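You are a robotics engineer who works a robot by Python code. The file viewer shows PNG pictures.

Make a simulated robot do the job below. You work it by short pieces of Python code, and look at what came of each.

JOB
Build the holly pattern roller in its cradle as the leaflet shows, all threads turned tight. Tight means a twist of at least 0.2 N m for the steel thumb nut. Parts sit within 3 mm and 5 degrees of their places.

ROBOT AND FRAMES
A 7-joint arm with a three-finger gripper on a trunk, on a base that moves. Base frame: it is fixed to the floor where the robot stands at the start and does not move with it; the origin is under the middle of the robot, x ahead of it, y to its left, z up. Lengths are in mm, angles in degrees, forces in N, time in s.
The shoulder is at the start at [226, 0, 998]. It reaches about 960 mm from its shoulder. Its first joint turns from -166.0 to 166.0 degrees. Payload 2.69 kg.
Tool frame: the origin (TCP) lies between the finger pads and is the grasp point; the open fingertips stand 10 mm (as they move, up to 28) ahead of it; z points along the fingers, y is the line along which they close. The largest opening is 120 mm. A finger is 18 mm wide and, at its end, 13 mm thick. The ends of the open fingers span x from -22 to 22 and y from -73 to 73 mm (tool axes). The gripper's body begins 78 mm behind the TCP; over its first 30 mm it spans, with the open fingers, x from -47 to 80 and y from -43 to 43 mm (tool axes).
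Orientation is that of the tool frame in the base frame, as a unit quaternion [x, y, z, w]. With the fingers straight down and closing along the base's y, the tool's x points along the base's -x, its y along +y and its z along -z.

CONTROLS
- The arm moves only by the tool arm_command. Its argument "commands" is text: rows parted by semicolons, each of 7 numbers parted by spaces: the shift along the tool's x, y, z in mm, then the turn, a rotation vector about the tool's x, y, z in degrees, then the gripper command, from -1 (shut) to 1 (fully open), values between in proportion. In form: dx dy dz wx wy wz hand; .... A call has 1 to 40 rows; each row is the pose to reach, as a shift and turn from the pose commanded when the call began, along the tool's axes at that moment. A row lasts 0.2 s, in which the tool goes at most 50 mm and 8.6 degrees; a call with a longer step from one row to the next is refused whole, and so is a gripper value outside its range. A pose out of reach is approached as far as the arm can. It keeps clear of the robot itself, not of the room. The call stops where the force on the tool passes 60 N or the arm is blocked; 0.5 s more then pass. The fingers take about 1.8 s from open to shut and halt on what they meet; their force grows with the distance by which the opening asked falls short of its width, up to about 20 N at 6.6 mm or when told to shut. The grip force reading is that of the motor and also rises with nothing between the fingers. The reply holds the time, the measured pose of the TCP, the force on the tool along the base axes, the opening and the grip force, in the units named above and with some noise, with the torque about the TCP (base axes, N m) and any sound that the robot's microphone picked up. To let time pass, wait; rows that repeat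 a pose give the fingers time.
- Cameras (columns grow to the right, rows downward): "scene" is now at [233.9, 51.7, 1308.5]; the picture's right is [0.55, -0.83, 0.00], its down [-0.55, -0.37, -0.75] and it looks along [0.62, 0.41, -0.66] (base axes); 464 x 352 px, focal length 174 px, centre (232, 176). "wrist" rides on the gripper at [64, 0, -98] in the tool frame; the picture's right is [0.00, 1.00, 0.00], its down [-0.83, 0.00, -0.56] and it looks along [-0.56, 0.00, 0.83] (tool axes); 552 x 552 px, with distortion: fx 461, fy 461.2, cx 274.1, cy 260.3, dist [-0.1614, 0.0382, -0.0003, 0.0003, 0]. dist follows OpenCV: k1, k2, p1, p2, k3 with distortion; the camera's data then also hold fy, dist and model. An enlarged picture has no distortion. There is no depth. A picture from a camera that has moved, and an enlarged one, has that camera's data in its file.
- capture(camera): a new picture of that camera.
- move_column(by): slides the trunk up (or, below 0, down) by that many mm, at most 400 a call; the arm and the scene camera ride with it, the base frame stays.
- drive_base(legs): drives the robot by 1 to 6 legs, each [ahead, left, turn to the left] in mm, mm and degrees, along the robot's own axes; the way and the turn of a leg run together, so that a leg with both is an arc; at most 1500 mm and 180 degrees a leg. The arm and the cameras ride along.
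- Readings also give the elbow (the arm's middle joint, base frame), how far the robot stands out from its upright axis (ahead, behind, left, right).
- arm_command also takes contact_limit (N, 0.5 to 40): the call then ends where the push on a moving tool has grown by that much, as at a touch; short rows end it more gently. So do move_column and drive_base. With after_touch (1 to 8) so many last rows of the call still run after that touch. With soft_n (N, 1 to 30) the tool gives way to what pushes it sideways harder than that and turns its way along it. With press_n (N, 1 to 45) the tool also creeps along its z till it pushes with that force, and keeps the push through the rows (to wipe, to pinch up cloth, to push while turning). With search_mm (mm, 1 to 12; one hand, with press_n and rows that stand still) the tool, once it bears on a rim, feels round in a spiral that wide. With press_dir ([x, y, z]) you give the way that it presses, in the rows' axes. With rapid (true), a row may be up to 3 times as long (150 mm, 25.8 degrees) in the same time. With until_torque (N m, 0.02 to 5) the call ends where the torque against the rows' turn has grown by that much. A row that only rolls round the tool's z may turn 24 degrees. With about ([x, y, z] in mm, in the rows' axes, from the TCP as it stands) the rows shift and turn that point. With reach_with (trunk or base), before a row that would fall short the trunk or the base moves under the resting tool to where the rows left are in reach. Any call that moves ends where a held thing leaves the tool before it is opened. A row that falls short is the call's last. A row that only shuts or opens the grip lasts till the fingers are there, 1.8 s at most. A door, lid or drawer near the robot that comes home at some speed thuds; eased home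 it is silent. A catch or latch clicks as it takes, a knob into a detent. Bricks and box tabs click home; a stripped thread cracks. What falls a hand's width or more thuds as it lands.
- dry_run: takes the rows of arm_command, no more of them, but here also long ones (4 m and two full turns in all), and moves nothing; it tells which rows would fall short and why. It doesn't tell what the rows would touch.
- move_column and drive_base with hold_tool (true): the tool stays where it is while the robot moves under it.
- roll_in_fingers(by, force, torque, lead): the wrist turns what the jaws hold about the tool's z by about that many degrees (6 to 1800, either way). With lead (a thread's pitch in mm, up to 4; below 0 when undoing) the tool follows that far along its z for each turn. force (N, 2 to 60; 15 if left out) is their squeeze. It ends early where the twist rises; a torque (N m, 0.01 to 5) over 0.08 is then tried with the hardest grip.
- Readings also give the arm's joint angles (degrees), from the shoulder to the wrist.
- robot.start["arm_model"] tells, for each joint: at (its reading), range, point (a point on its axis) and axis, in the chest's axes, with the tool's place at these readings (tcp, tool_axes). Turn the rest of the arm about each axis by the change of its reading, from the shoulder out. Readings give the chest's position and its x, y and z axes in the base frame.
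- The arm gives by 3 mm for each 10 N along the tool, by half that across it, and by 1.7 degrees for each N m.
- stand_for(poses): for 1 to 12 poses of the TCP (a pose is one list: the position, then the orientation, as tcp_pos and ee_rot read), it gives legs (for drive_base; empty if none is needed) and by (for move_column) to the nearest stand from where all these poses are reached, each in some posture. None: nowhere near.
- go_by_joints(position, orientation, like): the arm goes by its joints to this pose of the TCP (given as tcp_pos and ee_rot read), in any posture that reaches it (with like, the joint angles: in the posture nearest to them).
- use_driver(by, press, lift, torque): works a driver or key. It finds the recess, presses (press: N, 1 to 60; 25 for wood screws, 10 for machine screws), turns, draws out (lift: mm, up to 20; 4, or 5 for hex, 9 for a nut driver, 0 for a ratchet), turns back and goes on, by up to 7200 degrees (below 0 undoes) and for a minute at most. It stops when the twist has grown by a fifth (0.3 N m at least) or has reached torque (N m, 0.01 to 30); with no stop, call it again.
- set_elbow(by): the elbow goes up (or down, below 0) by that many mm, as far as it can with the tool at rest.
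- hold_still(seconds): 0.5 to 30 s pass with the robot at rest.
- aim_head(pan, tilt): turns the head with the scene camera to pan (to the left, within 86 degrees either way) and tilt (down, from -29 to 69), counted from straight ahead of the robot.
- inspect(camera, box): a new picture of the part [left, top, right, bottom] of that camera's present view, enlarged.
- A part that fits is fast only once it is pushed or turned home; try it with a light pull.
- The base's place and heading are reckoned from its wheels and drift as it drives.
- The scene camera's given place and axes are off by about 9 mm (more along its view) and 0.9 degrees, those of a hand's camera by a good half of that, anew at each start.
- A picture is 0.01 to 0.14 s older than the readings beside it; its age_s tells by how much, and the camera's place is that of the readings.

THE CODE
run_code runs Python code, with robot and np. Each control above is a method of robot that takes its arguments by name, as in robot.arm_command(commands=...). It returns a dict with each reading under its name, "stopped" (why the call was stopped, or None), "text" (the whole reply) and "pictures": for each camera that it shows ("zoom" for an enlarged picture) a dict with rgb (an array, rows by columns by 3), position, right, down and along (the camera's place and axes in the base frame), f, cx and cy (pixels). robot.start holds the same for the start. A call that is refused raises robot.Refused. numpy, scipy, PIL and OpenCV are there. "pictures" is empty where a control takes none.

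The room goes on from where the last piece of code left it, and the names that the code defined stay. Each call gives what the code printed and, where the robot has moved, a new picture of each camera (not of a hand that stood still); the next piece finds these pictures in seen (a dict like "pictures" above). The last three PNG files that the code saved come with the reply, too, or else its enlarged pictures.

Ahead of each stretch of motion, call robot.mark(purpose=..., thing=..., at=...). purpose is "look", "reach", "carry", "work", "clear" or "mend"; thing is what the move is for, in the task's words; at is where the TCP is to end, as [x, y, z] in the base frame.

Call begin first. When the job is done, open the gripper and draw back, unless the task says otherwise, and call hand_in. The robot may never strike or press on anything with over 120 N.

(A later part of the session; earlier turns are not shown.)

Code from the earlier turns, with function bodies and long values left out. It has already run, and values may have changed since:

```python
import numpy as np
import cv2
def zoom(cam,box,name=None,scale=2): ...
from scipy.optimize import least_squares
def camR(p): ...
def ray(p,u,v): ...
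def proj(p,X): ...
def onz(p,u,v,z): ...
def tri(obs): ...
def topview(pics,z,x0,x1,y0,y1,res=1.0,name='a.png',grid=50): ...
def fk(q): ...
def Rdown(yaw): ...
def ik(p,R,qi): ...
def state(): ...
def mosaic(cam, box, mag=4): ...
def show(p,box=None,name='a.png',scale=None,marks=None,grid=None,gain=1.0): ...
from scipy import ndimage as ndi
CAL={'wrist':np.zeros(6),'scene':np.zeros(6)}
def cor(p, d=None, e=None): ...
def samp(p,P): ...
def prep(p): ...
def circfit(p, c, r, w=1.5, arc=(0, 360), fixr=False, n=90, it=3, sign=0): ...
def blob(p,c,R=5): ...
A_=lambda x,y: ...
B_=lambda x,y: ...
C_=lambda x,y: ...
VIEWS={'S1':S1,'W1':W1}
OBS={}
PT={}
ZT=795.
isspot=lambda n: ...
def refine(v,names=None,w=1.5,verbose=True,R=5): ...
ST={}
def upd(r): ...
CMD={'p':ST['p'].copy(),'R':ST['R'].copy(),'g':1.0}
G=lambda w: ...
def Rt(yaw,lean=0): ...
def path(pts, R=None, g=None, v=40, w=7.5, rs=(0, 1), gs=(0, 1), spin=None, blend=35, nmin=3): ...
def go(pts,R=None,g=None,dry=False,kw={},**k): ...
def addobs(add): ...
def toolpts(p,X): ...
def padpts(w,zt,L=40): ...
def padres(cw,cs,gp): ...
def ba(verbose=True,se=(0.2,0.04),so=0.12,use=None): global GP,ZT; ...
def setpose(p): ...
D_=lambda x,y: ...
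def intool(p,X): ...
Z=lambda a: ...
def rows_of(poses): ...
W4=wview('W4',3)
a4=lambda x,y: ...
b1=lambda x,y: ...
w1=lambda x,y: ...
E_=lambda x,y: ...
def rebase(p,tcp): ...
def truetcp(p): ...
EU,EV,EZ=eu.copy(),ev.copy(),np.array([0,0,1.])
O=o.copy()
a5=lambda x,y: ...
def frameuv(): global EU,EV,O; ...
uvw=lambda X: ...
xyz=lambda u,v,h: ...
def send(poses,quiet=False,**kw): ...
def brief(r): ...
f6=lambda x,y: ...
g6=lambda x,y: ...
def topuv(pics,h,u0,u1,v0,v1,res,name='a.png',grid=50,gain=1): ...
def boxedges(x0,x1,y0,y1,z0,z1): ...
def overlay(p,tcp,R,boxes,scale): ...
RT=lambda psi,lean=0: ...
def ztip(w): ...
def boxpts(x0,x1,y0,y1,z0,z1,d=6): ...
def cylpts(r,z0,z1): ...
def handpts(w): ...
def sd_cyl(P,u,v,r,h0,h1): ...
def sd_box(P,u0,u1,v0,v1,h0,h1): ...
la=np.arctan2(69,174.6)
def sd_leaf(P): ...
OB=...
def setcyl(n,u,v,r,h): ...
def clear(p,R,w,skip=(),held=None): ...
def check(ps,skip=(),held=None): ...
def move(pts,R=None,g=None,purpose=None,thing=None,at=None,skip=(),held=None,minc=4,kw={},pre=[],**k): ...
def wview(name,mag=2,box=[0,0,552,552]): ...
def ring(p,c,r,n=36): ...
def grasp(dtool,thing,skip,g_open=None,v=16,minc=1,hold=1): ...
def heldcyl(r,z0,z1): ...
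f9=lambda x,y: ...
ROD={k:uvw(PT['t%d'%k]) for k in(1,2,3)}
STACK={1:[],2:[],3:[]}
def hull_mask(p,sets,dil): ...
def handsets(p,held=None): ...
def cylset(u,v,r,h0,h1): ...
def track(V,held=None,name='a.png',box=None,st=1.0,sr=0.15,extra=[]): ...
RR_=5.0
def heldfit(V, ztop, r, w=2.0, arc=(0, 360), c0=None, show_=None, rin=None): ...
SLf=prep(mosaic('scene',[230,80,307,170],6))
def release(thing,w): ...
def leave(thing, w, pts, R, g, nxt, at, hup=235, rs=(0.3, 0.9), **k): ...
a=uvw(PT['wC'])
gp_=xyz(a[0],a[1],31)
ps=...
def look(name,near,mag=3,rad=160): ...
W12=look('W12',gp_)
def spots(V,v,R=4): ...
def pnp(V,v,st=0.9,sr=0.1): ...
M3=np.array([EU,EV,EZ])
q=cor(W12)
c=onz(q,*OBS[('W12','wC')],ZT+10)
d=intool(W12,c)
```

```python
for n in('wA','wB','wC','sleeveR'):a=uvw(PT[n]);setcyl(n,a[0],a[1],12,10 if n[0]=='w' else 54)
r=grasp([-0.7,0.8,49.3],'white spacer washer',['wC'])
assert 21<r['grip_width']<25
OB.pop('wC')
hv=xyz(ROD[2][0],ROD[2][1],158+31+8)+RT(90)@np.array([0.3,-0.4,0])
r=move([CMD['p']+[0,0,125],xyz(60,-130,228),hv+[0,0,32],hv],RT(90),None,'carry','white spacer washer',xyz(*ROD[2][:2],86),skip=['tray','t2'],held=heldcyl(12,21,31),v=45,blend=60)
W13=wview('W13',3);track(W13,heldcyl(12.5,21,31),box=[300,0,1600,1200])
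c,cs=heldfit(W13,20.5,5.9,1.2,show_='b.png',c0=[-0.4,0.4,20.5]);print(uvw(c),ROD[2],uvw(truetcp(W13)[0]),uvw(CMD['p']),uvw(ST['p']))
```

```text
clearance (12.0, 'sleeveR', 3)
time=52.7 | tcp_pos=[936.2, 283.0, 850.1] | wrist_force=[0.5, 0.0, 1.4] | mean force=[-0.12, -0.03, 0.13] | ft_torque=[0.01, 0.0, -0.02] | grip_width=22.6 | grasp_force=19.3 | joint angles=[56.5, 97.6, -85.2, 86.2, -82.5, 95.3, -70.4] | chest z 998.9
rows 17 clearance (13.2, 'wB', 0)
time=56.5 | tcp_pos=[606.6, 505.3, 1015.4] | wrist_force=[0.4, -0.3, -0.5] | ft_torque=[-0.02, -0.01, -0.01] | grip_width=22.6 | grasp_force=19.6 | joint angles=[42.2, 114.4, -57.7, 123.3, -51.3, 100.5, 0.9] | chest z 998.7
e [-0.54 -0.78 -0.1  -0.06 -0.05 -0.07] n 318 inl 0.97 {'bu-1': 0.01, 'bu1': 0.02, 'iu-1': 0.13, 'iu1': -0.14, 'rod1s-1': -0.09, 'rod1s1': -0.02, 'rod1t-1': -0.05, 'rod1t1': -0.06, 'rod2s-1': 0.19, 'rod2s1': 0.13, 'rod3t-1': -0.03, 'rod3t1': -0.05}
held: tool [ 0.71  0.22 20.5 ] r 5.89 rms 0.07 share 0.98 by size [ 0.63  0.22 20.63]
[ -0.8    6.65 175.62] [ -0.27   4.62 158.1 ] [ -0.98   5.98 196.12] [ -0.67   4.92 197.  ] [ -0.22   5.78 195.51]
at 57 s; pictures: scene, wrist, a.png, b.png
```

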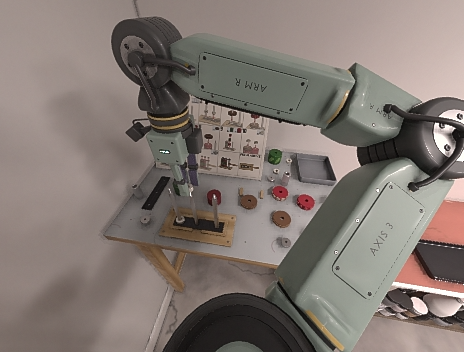

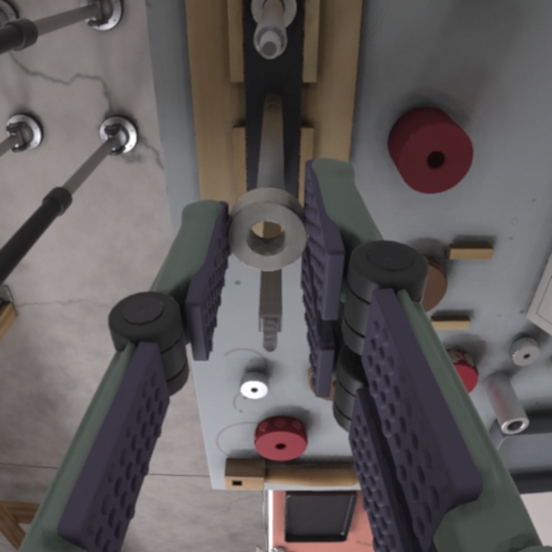

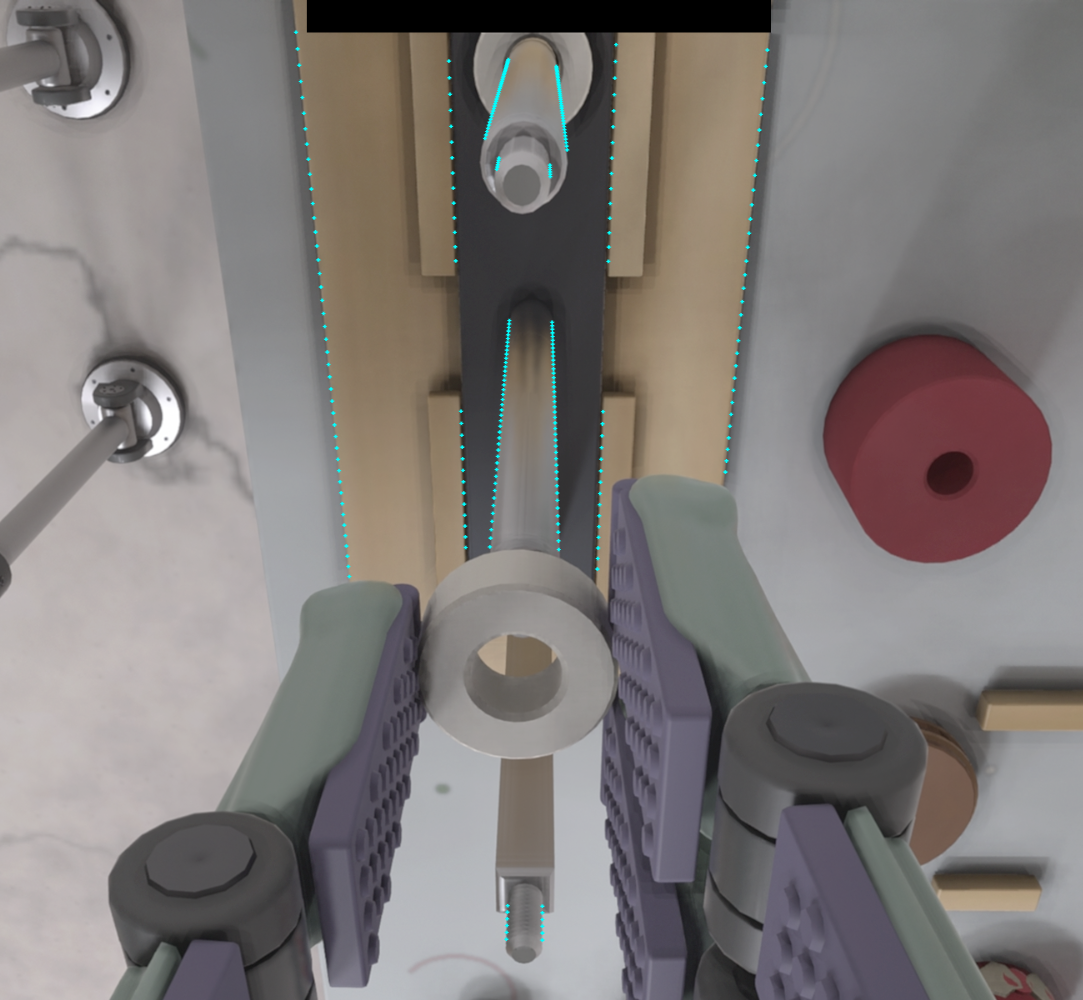

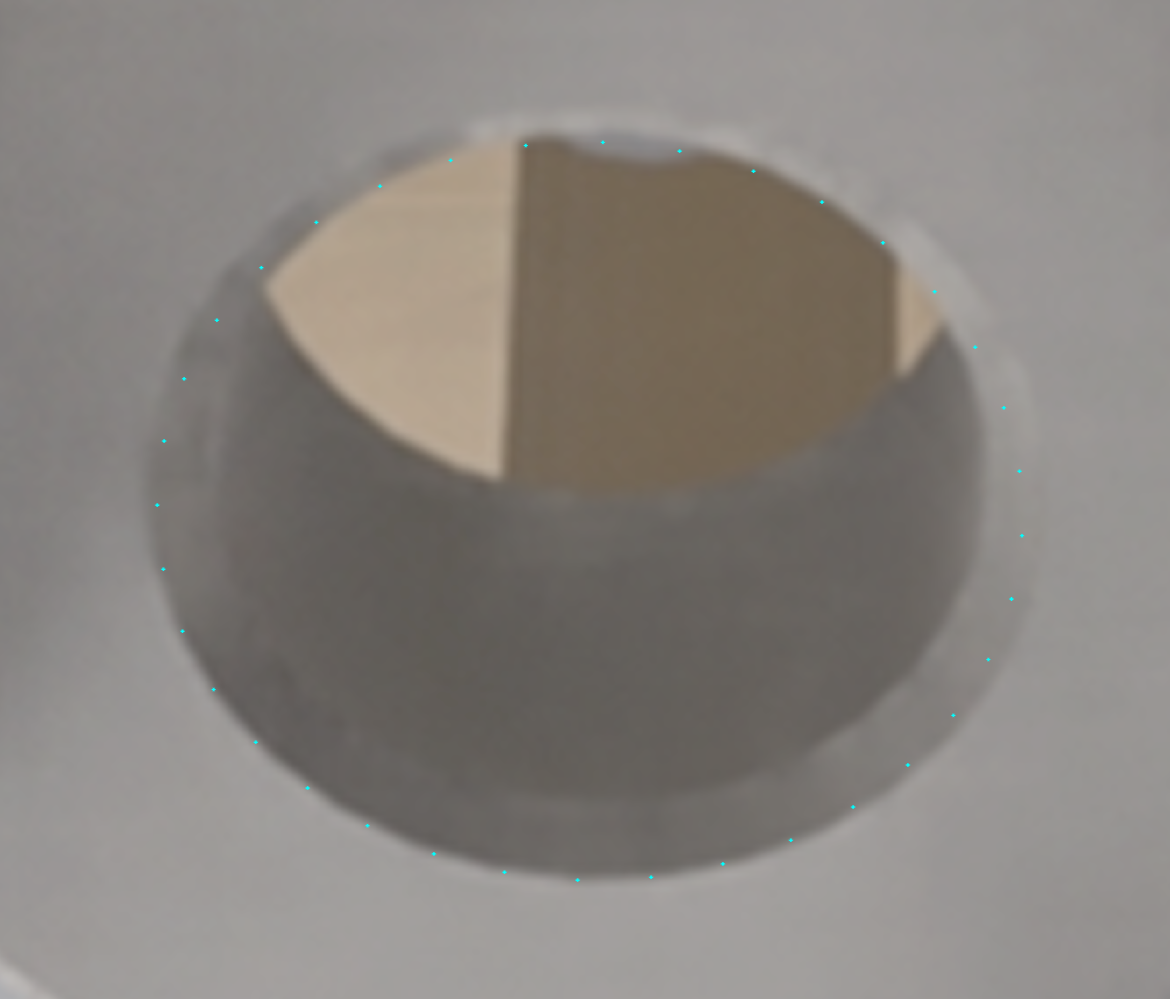

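```python
import inspect as _i
def track(V,held=None,name='a.png',box=None,st=1.0,sr=0.12,extra=[],verbose=True):
    q0=cor(V,None,np.zeros(6));k=V['f']/461;mh=hull_mask(q0,handsets(V,held),int(4*k));mh|=cv2.dilate((V['rgb'].max(2)==0).astype(np.uint8),np.ones((15,15),np.uint8))
    st_=[cylset(*ROD[j][:2],r,h0,h1) for j in ROD for r,h0,h1 in STACK[j]]+extra;rods=[cylset(*ROD[j][:2],7 if j==3 else 5,10,158) for j in ROD]
    ms=mh|hull_mask(q0,st_,int(5*k));ma=ms|hull_mask(q0,rods,int(7*k))
    X=[];T=[];grp=[];WT=[]
    def line(a,b,g,mask,d=3):
        a,b=xyz(*a),xyz(*b);n=int(np.linalg.norm(b-a)/d);P=a+(b-a)*((np.arange(n)+.5)/n)[:,None];addp(P,np.tile((b-a)/np.linalg.norm(b-a),(n,1)),g,mask)
    def circ(c,r,g,mask,da=0.5):
        a=np.arange(0,6.28,da);addp(np.array([xyz(c[0]+r*np.cos(t),c[1]+r*np.sin(t),c[2]) for t in a]),np.array([-np.sin(t)*EU+np.cos(t)*EV for t in a]),g,mask)
    def addp(P,Tn,g,mask):
        uv=proj(q0,P);H,W=mask.shape;ok=(uv[:,0]>15)&(uv[:,0]<W-15)&(uv[:,1]>15)&(uv[:,1]<H-15)&((P-q0['position'])@q0['along']>30)
        ok[ok]=mask[uv[ok,1].astype(int),uv[ok,0].astype(int)]==0;X.extend(P[ok]);T.extend(Tn[ok]);grp.extend([g]*ok.sum())
    cu=uvw(q0['position']);hb=5.4
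    for sg in(1,-1):
        line((sg*49.9,-103,hb if cu[0]*sg<50 else 0),(sg*49.9,103,hb if cu[0]*sg<50 else 0),'bu%d'%sg,ma)
        line((-48,sg*105,hb if cu[1]*sg<105 else 0),(48,sg*105,hb if cu[1]*sg<105 else 0),'bv%d'%sg,ma)
        line((-16,sg*75.5,10.1),(16,sg*75.5,10.1),'iv%d'%sg,ma,3)
        for s2 in(1,-1):
            line((sg*17.5,s2*16,10.1),(sg*17.5,s2*74,10.1),'iu%d'%sg,ma)
            if (cu[1]-s2*GAP)*s2>0:line((sg*18.3,s2*GAP,10.1),(sg*24.8,s2*GAP,10.1),'gap%d'%s2,ma,0.8)
    for n in('scrBL','scrBR','scrFL','scrFR'):circ(uvw(PT[n]),3.5,n,ma)
    for j in ROD:
        c=ROD[j];d=cu[:2]-c[:2];D=np.linalg.norm(d);d/=D;n_=np.array([-d[1],d[0]]);h0=max([12]+[s_[2]+2 for s_ in STACK[j]])
        oth=mh|hull_mask(q0,[s_ for i,s_ in enumerate(rods) if i+1!=j and np.linalg.norm(ROD[i+1][:2]-cu[:2])<D]+[cylset(*ROD[i][:2],r,a,b) for i in ROD if i!=j and np.linalg.norm(ROD[i][:2]-cu[:2])<D for r,a,b in STACK[i]]+extra,int(5*k))
        if h0<158 and cu[2]>200:circ(c,1.9,'tip%d'%j,oth,0.25)
        for sg in(1,-1):
            for r,a,b in(([(RR_,h0,141)] if j<3 and h0<136 else [])+([(2.9,146,155.5)] if h0<150 else [])):
                e=c[:2]+r*(d*r/D+sg*n_*np.sqrt(1-(r/D)**2));line((*e,a),(*e,b),'rod%d%s%d'%(j,'s' if r>3 else 't',sg),oth,3 if r>3 else 1.5)
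    X=np.array(X);T=np.array(T);grp=np.array(grp);e=np.zeros(6);sm={a:V[a] for a in('position','right','down','along','f','cx','cy','cam')}
    for rng,fs in((2.2,0.5),(1.3,0.25),(0.8,0.15)):
        q=cor(V,None,e);uv=proj(q,X);t=proj(q,X+T*0.1)-uv;t/=np.linalg.norm(t,axis=1)[:,None];n=np.stack([-t[:,1],t[:,0]],1);sc=((X-q['position'])@q['along'])/q['f']
        ss=np.linspace(-rng,rng,33);I=0
        for o_ in(-1.5,0,1.5):
            P=uv[:,None,:]+n[:,None,:]*(ss[None,:]/sc[:,None])[...,None]+t[:,None,:]*o_
            I=I+np.stack([ndi.map_coordinates(V['fl'][...,c],[P[...,1],P[...,0]],order=1,mode='nearest') for c in range(3)],-1)/3
        I=np.concatenate([I,1.5*(I[...,:1]-I[...,2:])],-1)
        g=np.linalg.norm(ndi.gaussian_filter1d(I,1.0,axis=1,order=1,mode='nearest'),axis=2)/(ss[1]-ss[0]);j=np.clip((g*np.exp(-0.5*(ss/rng/0.9)**2)).argmax(1),1,31);i=np.arange(len(j))
        den=g[i,j-1]-2*g[i,j]+g[i,j+1];off=np.clip(0.5*(g[i,j-1]-g[i,j+1])/np.where(np.abs(den)>1e-6,den,1e9),-1,1)
        E=uv+n*((ss[j]+off*(ss[1]-ss[0]))/sc)[:,None];wt=np.clip(g[i,j]/40,0.05,1)
        res=lambda x:((proj(cor(sm,None,x),X)-E)*n).sum(1)*sc
        w2=wt.copy()
        for it in range(5):
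            e=least_squares(lambda x:np.r_[res(x)*np.sqrt(w2)/0.5,x[:3]/st,x[3:]/sr],e).x;w2=wt/(1+(res(e)/fs)**2)
    V['e']=e;rs=res(e)
    print('e',e,'n',len(X),'inl',(np.abs(rs)<0.3).mean().round(2),{g_:round(float(np.median(rs[grp==g_])),2) for g_ in map(str,np.unique(grp))} if verbose else '')
    if name:show(V,box,name,None,marks=proj(cor(V),X),gain=1.3)
    return e
q=cor(W4);print(uvw(onz(q,*E_(570.5,380),ZT+10.1)),uvw(onz(q,*E_(675.5,368),ZT+10.1)))
GAP=13.5
track(W13,heldcyl(12.5,21,31),name=None);print(uvw(truetcp(W13)[0]))
Rr=CMD['R'].copy();p1=xyz(-0.4,4.5,179)
robot.mark(purpose='carry',thing='white spacer washer',at=xyz(*ROD[2][:2],86).round(1).tolist())
r=go([p1],v=8,kw=dict(contact_limit=4))
W14=wview(None,3);track(W14,heldcyl(12.5,21,31),name=None)
t,R=truetcp(W14);print(uvw(t),uvw(CMD['p']),uvw(ST['p']))
q=cor(W14);c=t+R@np.array([-0.3,0.25,22.4]);print(uvw(c))
uv=ring(q,c,15);show(W14,[*uv.min(0),*uv.max(0)],'a.png',None,marks=np.vstack([ring(q,c,6),ring(q,PT['t2'],1.9,12)]),gain=1.4);
```

```text
[21.1  13.71 10.1 ] [ 24.14 -13.98  10.1 ]
e [-0.52 -1.14 -0.27  0.07 -0.06 -0.05] n 386 inl 0.93 {'bu-1': 0.04, 'bu1': 0.02, 'gap1': -0.03, 'iu-1': 0.13, 'iu1': -0.1, 'rod1s-1': -0.1, 'rod1s1': 0.01, 'rod1t-1': -0.04, 'rod1t1': -0.07, 'rod2s-1': 0.19, 'rod2s1': 0.15, 'rod3t-1': 0.01, 'rod3t1': -0.02, 'tip1': -0.02, 'tip3': -0.02}
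[ -0.96   6.15 196.23]
time=57.7 | tcp_pos=[606.7, 502.8, 997.9] | wrist_force=[0.0, 0.6, -0.1] | ft_torque=[-0.02, -0.03, 0.0] | grip_width=22.6 | grasp_force=19.8 | joint angles=[42.7, 113.2, -59.3, 125.4, -53.0, 99.1, 1.1] | chest z 998.7
e [ 0.11 -0.15 -0.22  0.11 -0.03 -0.18] n 369 inl 0.94 {'bu-1': 0.04, 'bu1': 0.02, 'gap1': -0.03, 'iu-1': 0.22, 'iu1': -0.09, 'rod1s-1': -0.09, 'rod1s1': -0.02, 'rod1t-1': -0.04, 'rod1t1': -0.07, 'rod2s-1': 0.2, 'rod2s1': 0.15, 'rod3t-1': 0.04, 'rod3t1': 0.02, 'tip1': -0.03, 'tip3': -0.05}
[ -0.32   4.23 178.93] [ -0.4   4.5 179. ] [ -0.65   3.32 178.01]
[ -0.11   3.84 156.53]
at 58 s; pictures: scene, wrist, a.png
```

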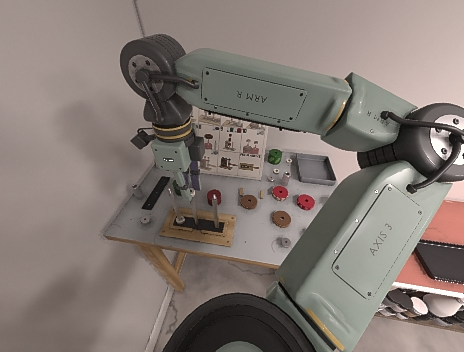

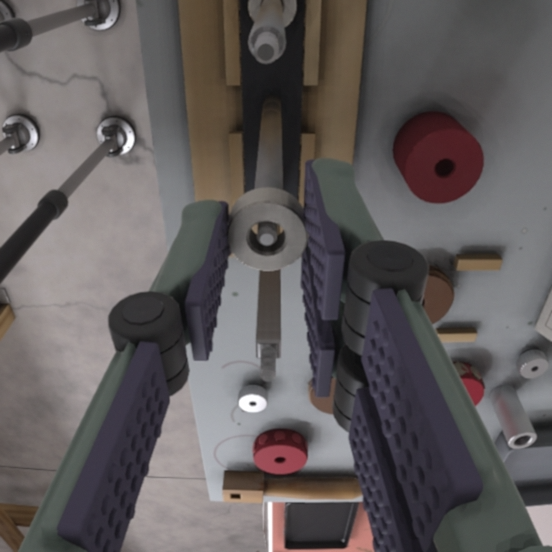

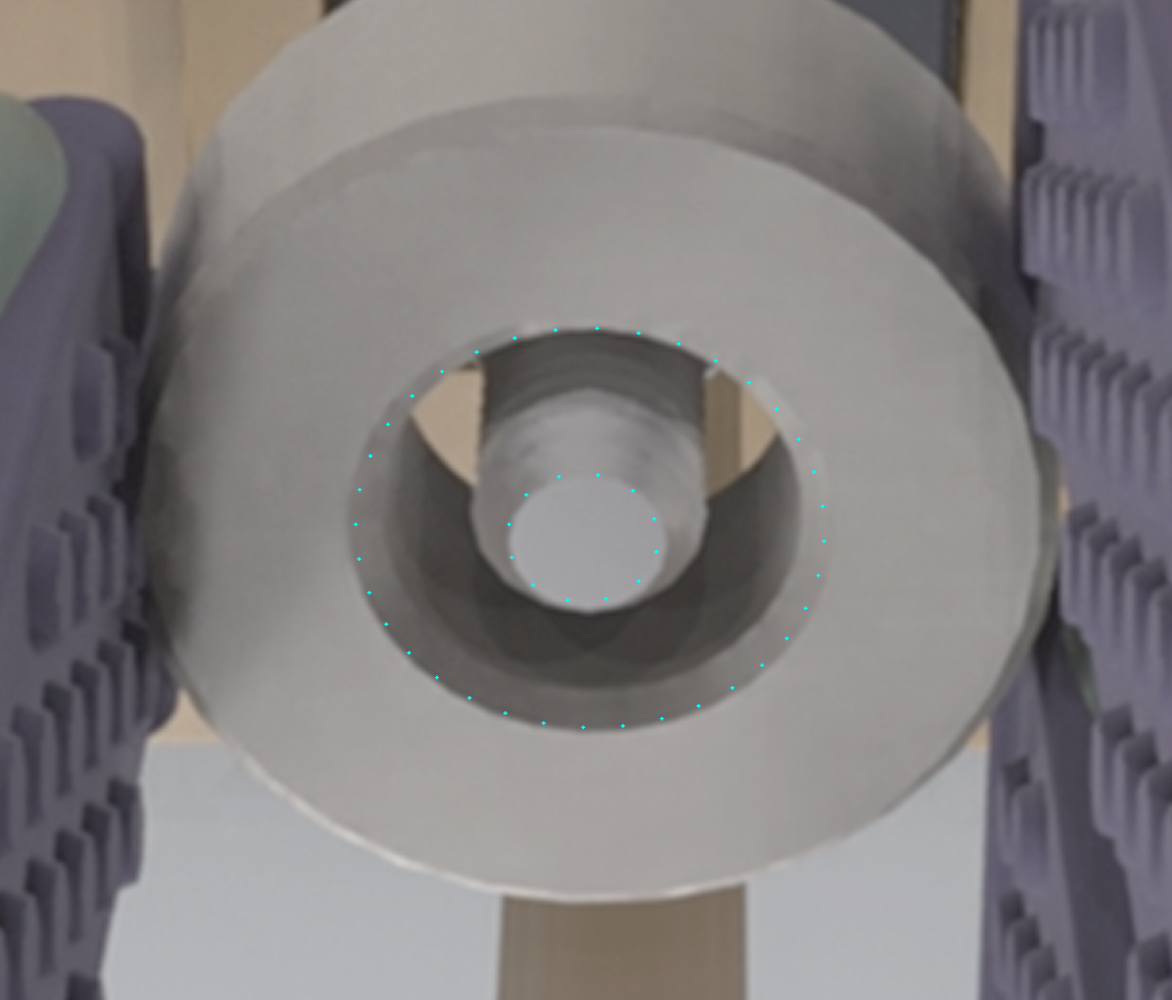

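```python
def slide(du,dv,hend,first=(0.7,2,3.5,5.5,8.5,12.5),cl=7):
    p1=CMD['p']+du*EU+dv*EV;R=CMD['R'].copy();D=p1[2]-(ZT+hend);ds=[d for d in first if d<D]
    while ds[-1]+4.9<D:ds.append(ds[-1]+4.9)
    ds.append(D)
    return send([(p1-d*EZ,R,-1) for d in ds],contact_limit=cl)
r=slide(-0.1,0.5,86)
assert not r['stopped']
a=uvw(PT['brownR']);gp_=xyz(a[0],a[1],3+ztip(54))
r=leave('white spacer washer',36,[xyz(30,-130,235),gp_+[0,0,130],gp_+[0,0,55]],RT(90),G(68),'brown line disc',gp_)
STACK[2].append((12,10,20))
W15=look('W15',gp_);spots(W15,'W15');pnp(W15,'W15')
q=cor(W15);c=np.r_[PT['brownR'][:2],ZT+14];c,rf,m,sh=circfit(q,c,26,1.8);c2,rf2,m2,sh2=circfit(q,c,5.9,0.8);print(c-PT['brownR'],rf,sh,c2-c,rf2,sh2,intool(W15,c2))
uv=ring(q,c,33);show(W15,[*uv.min(0),*uv.max(0)],'b.png',None,marks=np.vstack([ring(q,c,rf),ring(q,c2,rf2,12),ring(q,np.r_[c[:2],ZT],rf)]),gain=1.4);
zoom('scene',[160,180,237,239],'c.png',2);
```

```text
time=62.7 | tcp_pos=[606.8, 503.9, 906.8] | wrist_force=[0.5, -3.0, 1.2] | ft_torque=[-0.07, -0.01, 0.0] | grip_width=22.6 | grasp_force=19.9 | joint angles=[42.5, 108.2, -70.8, 134.0, -63.6, 90.8, 3.8] | chest z 998.7
time=63.2 | tcp_pos=[606.6, 504.2, 905.5] | wrist_force=[-0.6, -0.3, -0.1] | mean force=[0.0, -0.65, 0.61] | ft_torque=[0.0, 0.01, -0.03] | grip_width=36.2 | grasp_force=0.1 | joint angles=[42.6, 108.0, -70.6, 134.1, -63.6, 90.5, 3.7] | chest z 998.7
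rows 14 clearance (9.2, 't2', 0)
time=66.5 | tcp_pos=[716.8, 272.6, 904.4] | wrist_force=[-0.1, 0.2, 1.0] | ft_torque=[0.01, 0.01, 0.02] | grip_width=68.0 | grasp_force=0.2 | joint angles=[82.9, 103.4, -71.7, 128.6, -67.9, 95.5, -41.9] | chest z 998.7
spots [('s1', [0.9, -0.4]), ('s2', [0.8, -0.3]), ('s3', [0.8, -0.3])]
e [-0.66 -0.33 -0.39 -0.01  0.02  0.  ]
[ 0.56 -0.03  0.27] 26.02637301095268 0.8555555555555555 [-0.03 -0.19  0.  ] 6.035645096463151 0.9111111111111111 [-0.95  1.63 71.1 ]
at 66 s; pictures: scene, wrist, a.png, b.png, c.png
```

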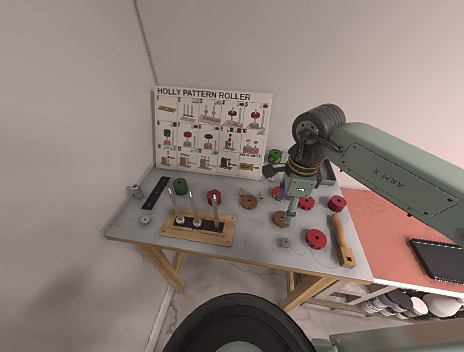

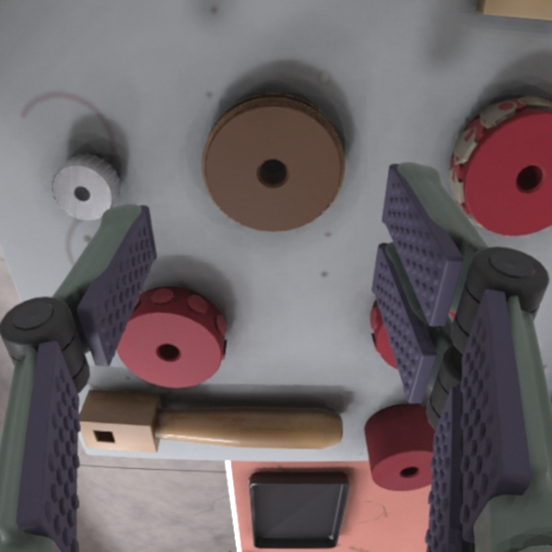

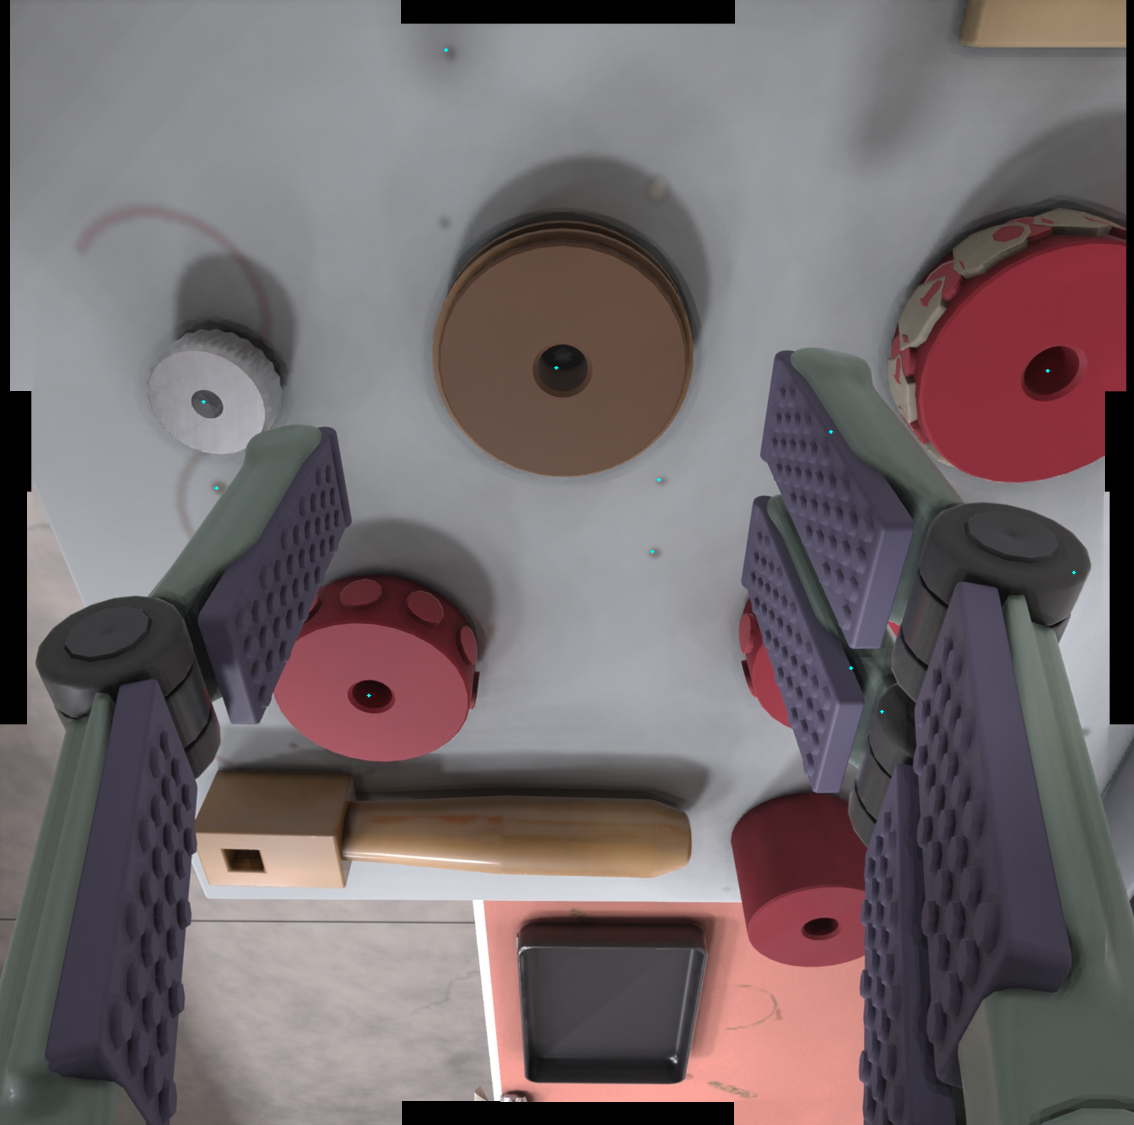

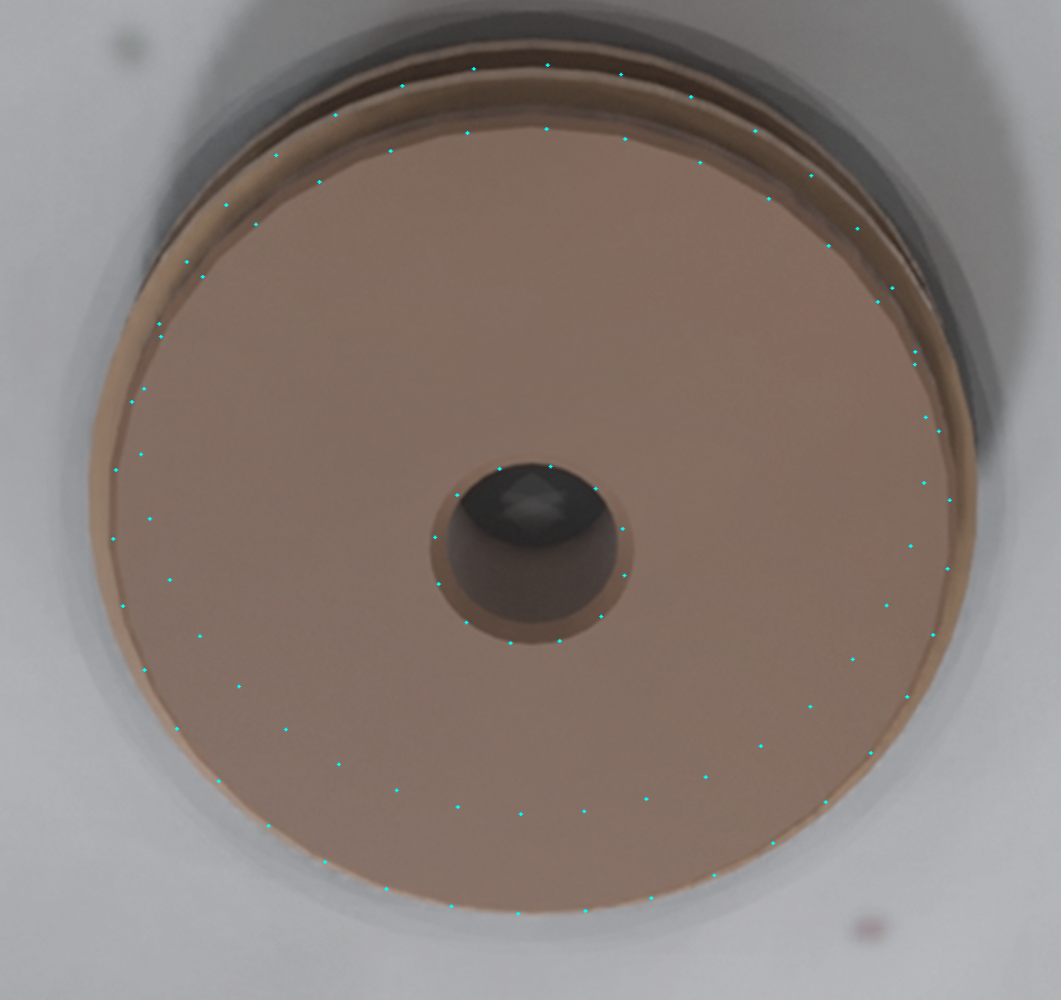

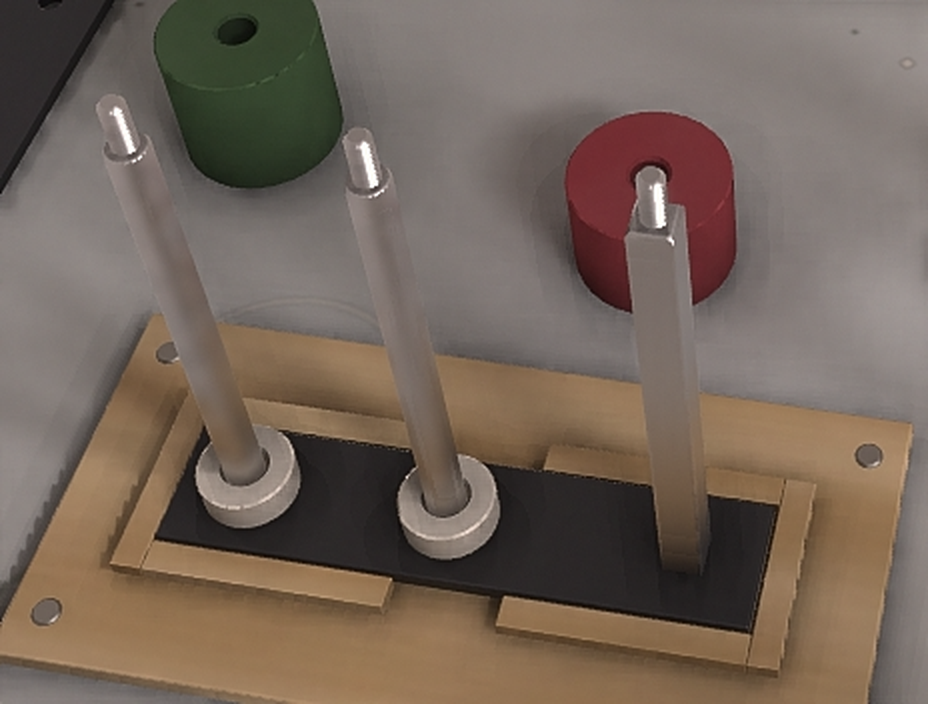

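```python
def grasp_at(V,c,htip,wc,thing,skip,padc=0,**k):
    # c: centre of the part; fingertips end htip over the table
    t,R=truetcp(V);err=t-CMD['p'];Rc=CMD['R'];tgt=np.r_[c[:2],ZT+htip]-Rc[:,2]*(ztip(wc)-padc)+padc*Rc[2,2]*-EZ-0.35*err
    print('arm err',M3@err,'move',M3@(tgt-CMD['p']))
    return grasp((tgt-CMD['p'])@Rc,thing,skip,**k)
def inhand(htop,r,rin=6.2,name='b.png',w=2.0):
    V=wview(None,3,[60,30,490,460]);VIEWS['tmp']=V
    for k_ in [k_ for k_ in OBS if k_[0]=='tmp']:OBS.pop(k_)
    spots(V,'tmp');pnp(V,'tmp');VIEWS.pop('tmp');t,R=truetcp(V);q=cor(V)
    c=t+R[:,2]*((ZT+htop-t[2])/R[2,2]);c[:2]=LASTC[:2]
    c,rf,m,sh=circfit(q,c,r,w);c,rf,m,sh=circfit(q,c,rf,0.5);c2,r2,m2,s2=circfit(q,c,rin,0.7);cs=q['position']+(c-q['position'])*r/rf
    print('tcp',uvw(t),'held tool',(c-t)@R,'r',round(rf,2),round(sh,2),'by size',(cs-t)@R,'bore',(c2-t)@R,round(r2,2),round(s2,2))
    uv=ring(q,c,r*1.3);show(V,[*uv.min(0),*uv.max(0)],name,None,marks=np.vstack([ring(q,c,rf),ring(q,c2,r2,12)]),gain=1.3)
    return (c-t)@R,(cs-t)@R,V
LASTC=c.copy()
r=grasp_at(W15,c,2.5,54,'brown line disc',['brownR'])
h1,h2,V=inhand(14,26.03)
```

```text
arm err [-0.88  0.58 -0.08] move [  0.85  -0.35 -55.47]
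clearance (16.2, 'nutF', 3)
time=68.9 | tcp_pos=[720.0, 273.3, 847.9] | wrist_force=[0.0, 0.3, 1.0] | mean force=[-0.06, 0.05, 0.24] | ft_torque=[-0.01, 0.04, -0.02] | grip_width=55.2 | grasp_force=19.6 | joint angles=[82.5, 99.9, -79.4, 131.3, -75.4, 91.4, -40.9] | chest z 998.7
spots [('s2', [0.0, -0.7]), ('s3', [0.0, -0.7])]
e [ 0.16 -0.47  0.03 -0.01 -0.01  0.  ]
tcp [  60.95 -244.84   28.9 ] held tool [-0.53  0.39 14.9 ] r 25.79 0.97 by size [-1.18  0.37 15.89] bore [-0.75  0.29 14.9 ] 6.13 0.93
at 69 s; pictures: scene, wrist, b.png
```

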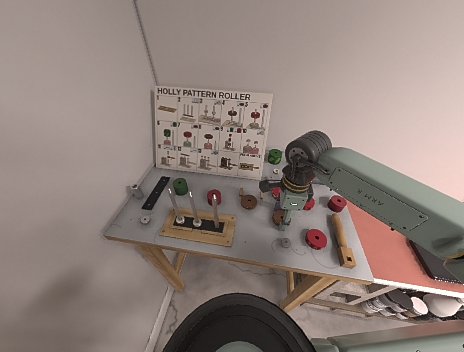

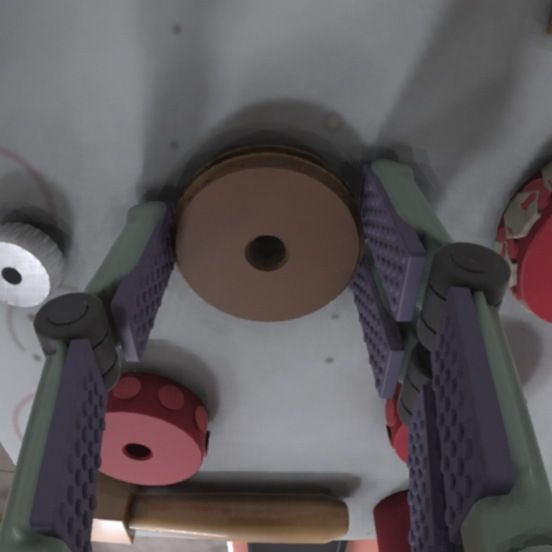

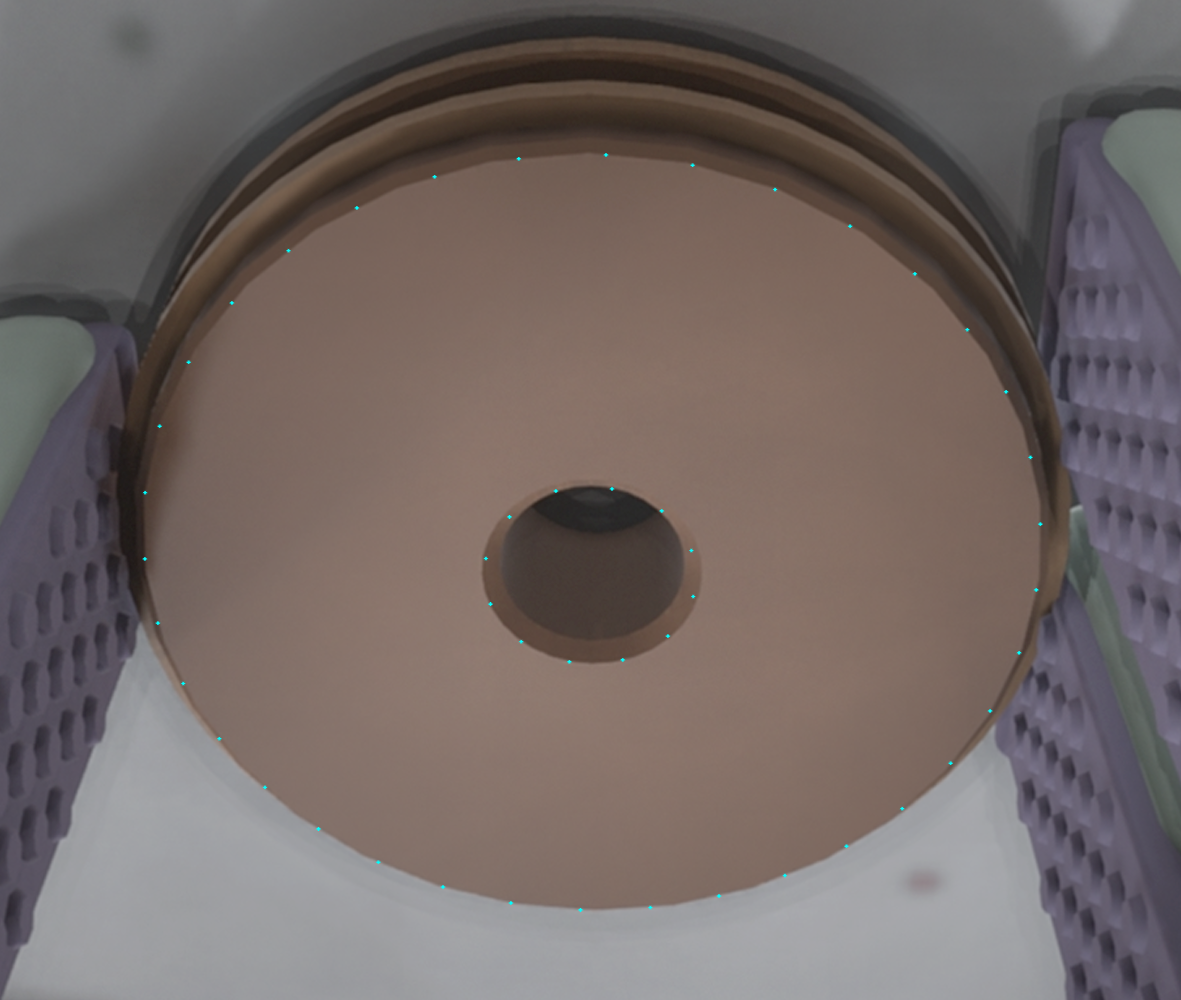

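```python
def over(j,hb,R,h):
    # TCP that puts the held part's bottom centre (tool coords hb) on rod j at height h
    return xyz(ROD[j][0],ROD[j][1],h)-R@np.array(hb)
def heldset(r,hb,H,R):
    up=R.T@EZ;a=np.cross(up,[0,1,0]);a/=np.linalg.norm(a);b=np.cross(up,a)
    return np.array([np.array(hb)+r*np.cos(t)*a+r*np.sin(t)*b+z*up for t in np.arange(0,6.28,0.2) for z in(0,H)]+[hb])
def carry(j,hb,H,r,R,vias,thing,hend,skip=(),hstop=146.6,**k):
    hs=heldset(r,hb,H,R);hv=over(j,hb,R,166)
    move(vias+[hv+[0,0,30],hv],R,None,'carry',thing,over(j,hb,R,hend),skip=['t%d'%j,*skip],held=hs,v=45,blend=55,**k)
    r_=go([over(j,hb,R,hstop)],v=7,kw=dict(contact_limit=4));return r_
def measure(j,hb,H,r,rtop,name='a.png',w=1.2):
    R=CMD['R'];V=wview(None,3);track(V,heldset(r+1,hb,H,R),name=None,verbose=False);t,R=truetcp(V);q=cor(V)
    b=t+R@np.array(hb);c=b+H*EZ;c2,rf,m,sh=circfit(q,c,rtop,w);c2,rf,m,sh=circfit(q,c2,rf,0.5)
    print('tcp err',M3@(t-CMD['p']),'bottom',uvw(b),'top seen - model',M3@(c2-c),'r',round(rf,2),round(sh,2),'rod - part',(ROD[j]-uvw(c2))[:2])
    uv=ring(q,c,max(r*1.4,22));show(V,[*uv.min(0),*uv.max(0)],name,None,marks=np.vstack([ring(q,c2,rf),ring(q,xyz(*ROD[j]),1.9,8),ring(q,xyz(*ROD[j][:2],uvw(c)[2]),5,12)]),gain=1.3)
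    return (ROD[j]-uvw(c2))[:2],M3@(t-CMD['p']),V
OB.pop('brownR');hb=np.array([-0.75,0.38,29.3])
r=carry(1,hb,14,28,RT(90),[CMD['p']+[0,0,120],xyz(35,-130,225)],'brown line disc',56)
d,err,V=measure(1,hb,14,28,25.9)
```

```text
rows 14 clearance (20.7, 't2', 13)
time=72.2 | tcp_pos=[596.5, 555.9, 1015.7] | wrist_force=[0.4, 0.5, -1.3] | ft_torque=[-0.05, 0.05, -0.04] | grip_width=55.2 | grasp_force=19.1 | joint angles=[31.9, 115.1, -61.3, 119.0, -53.6, 100.0, 6.1] | chest z 998.9
time=73.6 | tcp_pos=[595.8, 556.6, 995.2] | wrist_force=[0.9, -0.6, -0.1] | ft_torque=[0.0, 0.0, 0.01] | grip_width=55.2 | grasp_force=19.4 | joint angles=[32.3, 113.9, -63.1, 121.3, -55.3, 98.2, 6.6] | chest z 998.8
e [-0.24 -0.28 -0.22  0.04 -0.11 -0.04] n 266 inl 0.95 
tcp err [ 0.08  0.55 -0.1 ] bottom [  0.04  57.13 146.5 ] top seen - model [ 0.05 -0.07  0.  ] r 25.9 0.93 rod - part [-0.11 -0.47]
at 74 s; pictures: scene, wrist, a.png
```

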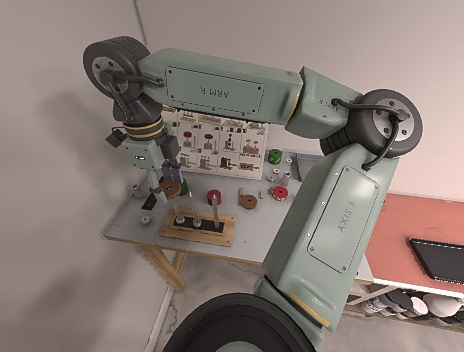

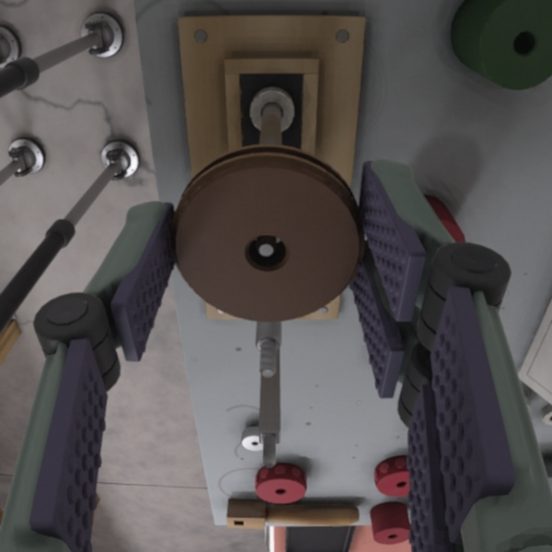

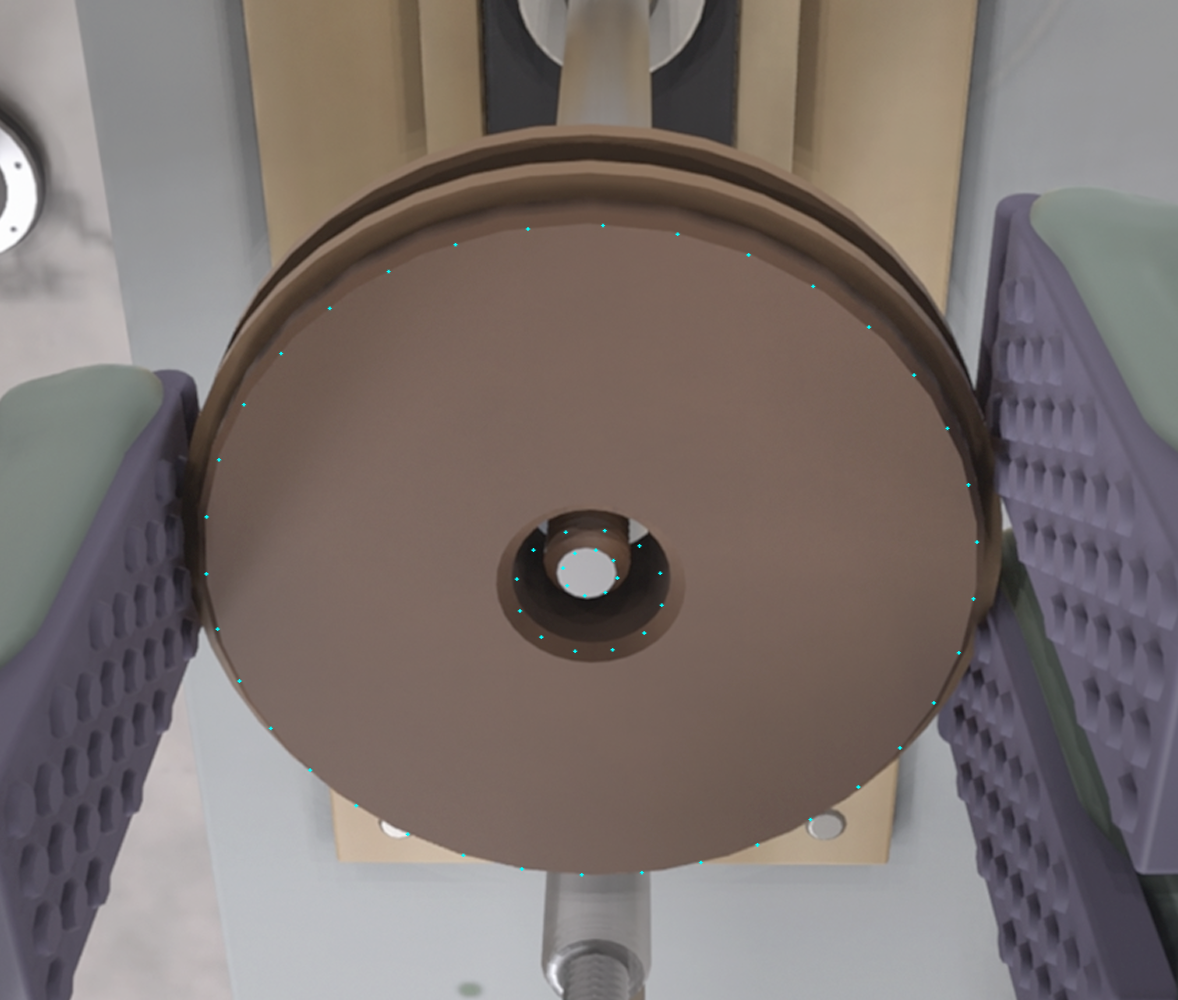

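```python
def locate(name,vn,htop,r,rin=6.2,w=2.0,pic=True):
    V=wview(vn,3);spots(V,vn);pnp(V,vn);q=cor(V);c=np.r_[PT[name][:2],ZT+htop]
    c,rf,m,sh=circfit(q,c,r,w);c,rf,m,sh=circfit(q,c,rf,0.5);c2,rf2,m2,sh2=circfit(q,c,rin,0.8);print(name,uvw(c),'off map',(c-PT[name])[:2],'r',round(rf,2),round(sh,2),'bore',(c2-c)[:2],round(rf2,2),round(sh2,2),'in tool',intool(V,c))
    if pic:
        uv=ring(q,c,max(r*1.6,30));show(V,[*uv.min(0),*uv.max(0)],'b.png',None,marks=np.vstack([ring(q,c,rf),ring(q,c2,rf2,12),ring(q,np.r_[c[:2],ZT],rf)]),gain=1.3)
    global LASTC;LASTC=c.copy();return c,V
r=slide(-0.3,-0.2,86)
assert not r['stopped']
a=uvw(PT['berry1']);gp_=xyz(a[0],a[1],6+ztip(54))
r=leave('brown line disc',68,[xyz(10,-130,235),gp_+[0,0,130],gp_+[0,0,55]],RT(90),G(70),'red berry wheel',gp_)
STACK[1].append((28,20,34))
c,V=locate('berry1','W16',20,25.9)
zoom('scene',[160,180,237,239],'c.png',2);
```

```text
time=78.4 | tcp_pos=[595.2, 554.9, 905.0] | wrist_force=[-0.1, -0.1, -0.3] | ft_torque=[0.01, 0.01, -0.01] | grip_width=55.2 | grasp_force=19.5 | joint angles=[32.4, 108.8, -73.5, 129.6, -65.0, 90.0, 9.2] | chest z 998.8
time=79.2 | tcp_pos=[595.3, 554.9, 905.0] | wrist_force=[0.5, -1.0, -0.5] | mean force=[-0.11, -0.22, 0.0] | ft_torque=[0.02, 0.0, 0.01] | grip_width=68.2 | grasp_force=0.0 | joint angles=[32.3, 108.8, -73.5, 129.6, -65.0, 90.0, 9.2] | chest z 998.8
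rows 17 clearance (8.8, 't1', 0)
time=83.1 | tcp_pos=[687.0, 170.0, 905.9] | wrist_force=[0.9, 0.1, 0.5] | ft_torque=[0.0, -0.04, 0.02] | grip_width=69.7 | grasp_force=0.1 | joint angles=[100.9, 102.8, -70.5, 129.6, -67.6, 96.3, -58.8] | chest z 998.8
spots [('s2', [1.1, 0.3]), ('s3', [1.0, 0.4]), ('s19', [0.3, 0.6])]
e [-0.55 -0.19  0.97  0.   -0.    0.07]
berry1 [   8.47 -336.87   20.  ] off map [0.05 0.06] r 25.99 0.86 bore [-0.02 -0.26] 6.02 0.9 in tool [ 0.95  0.82 66.63]
at 83 s; pictures: scene, wrist, b.png, c.png
```

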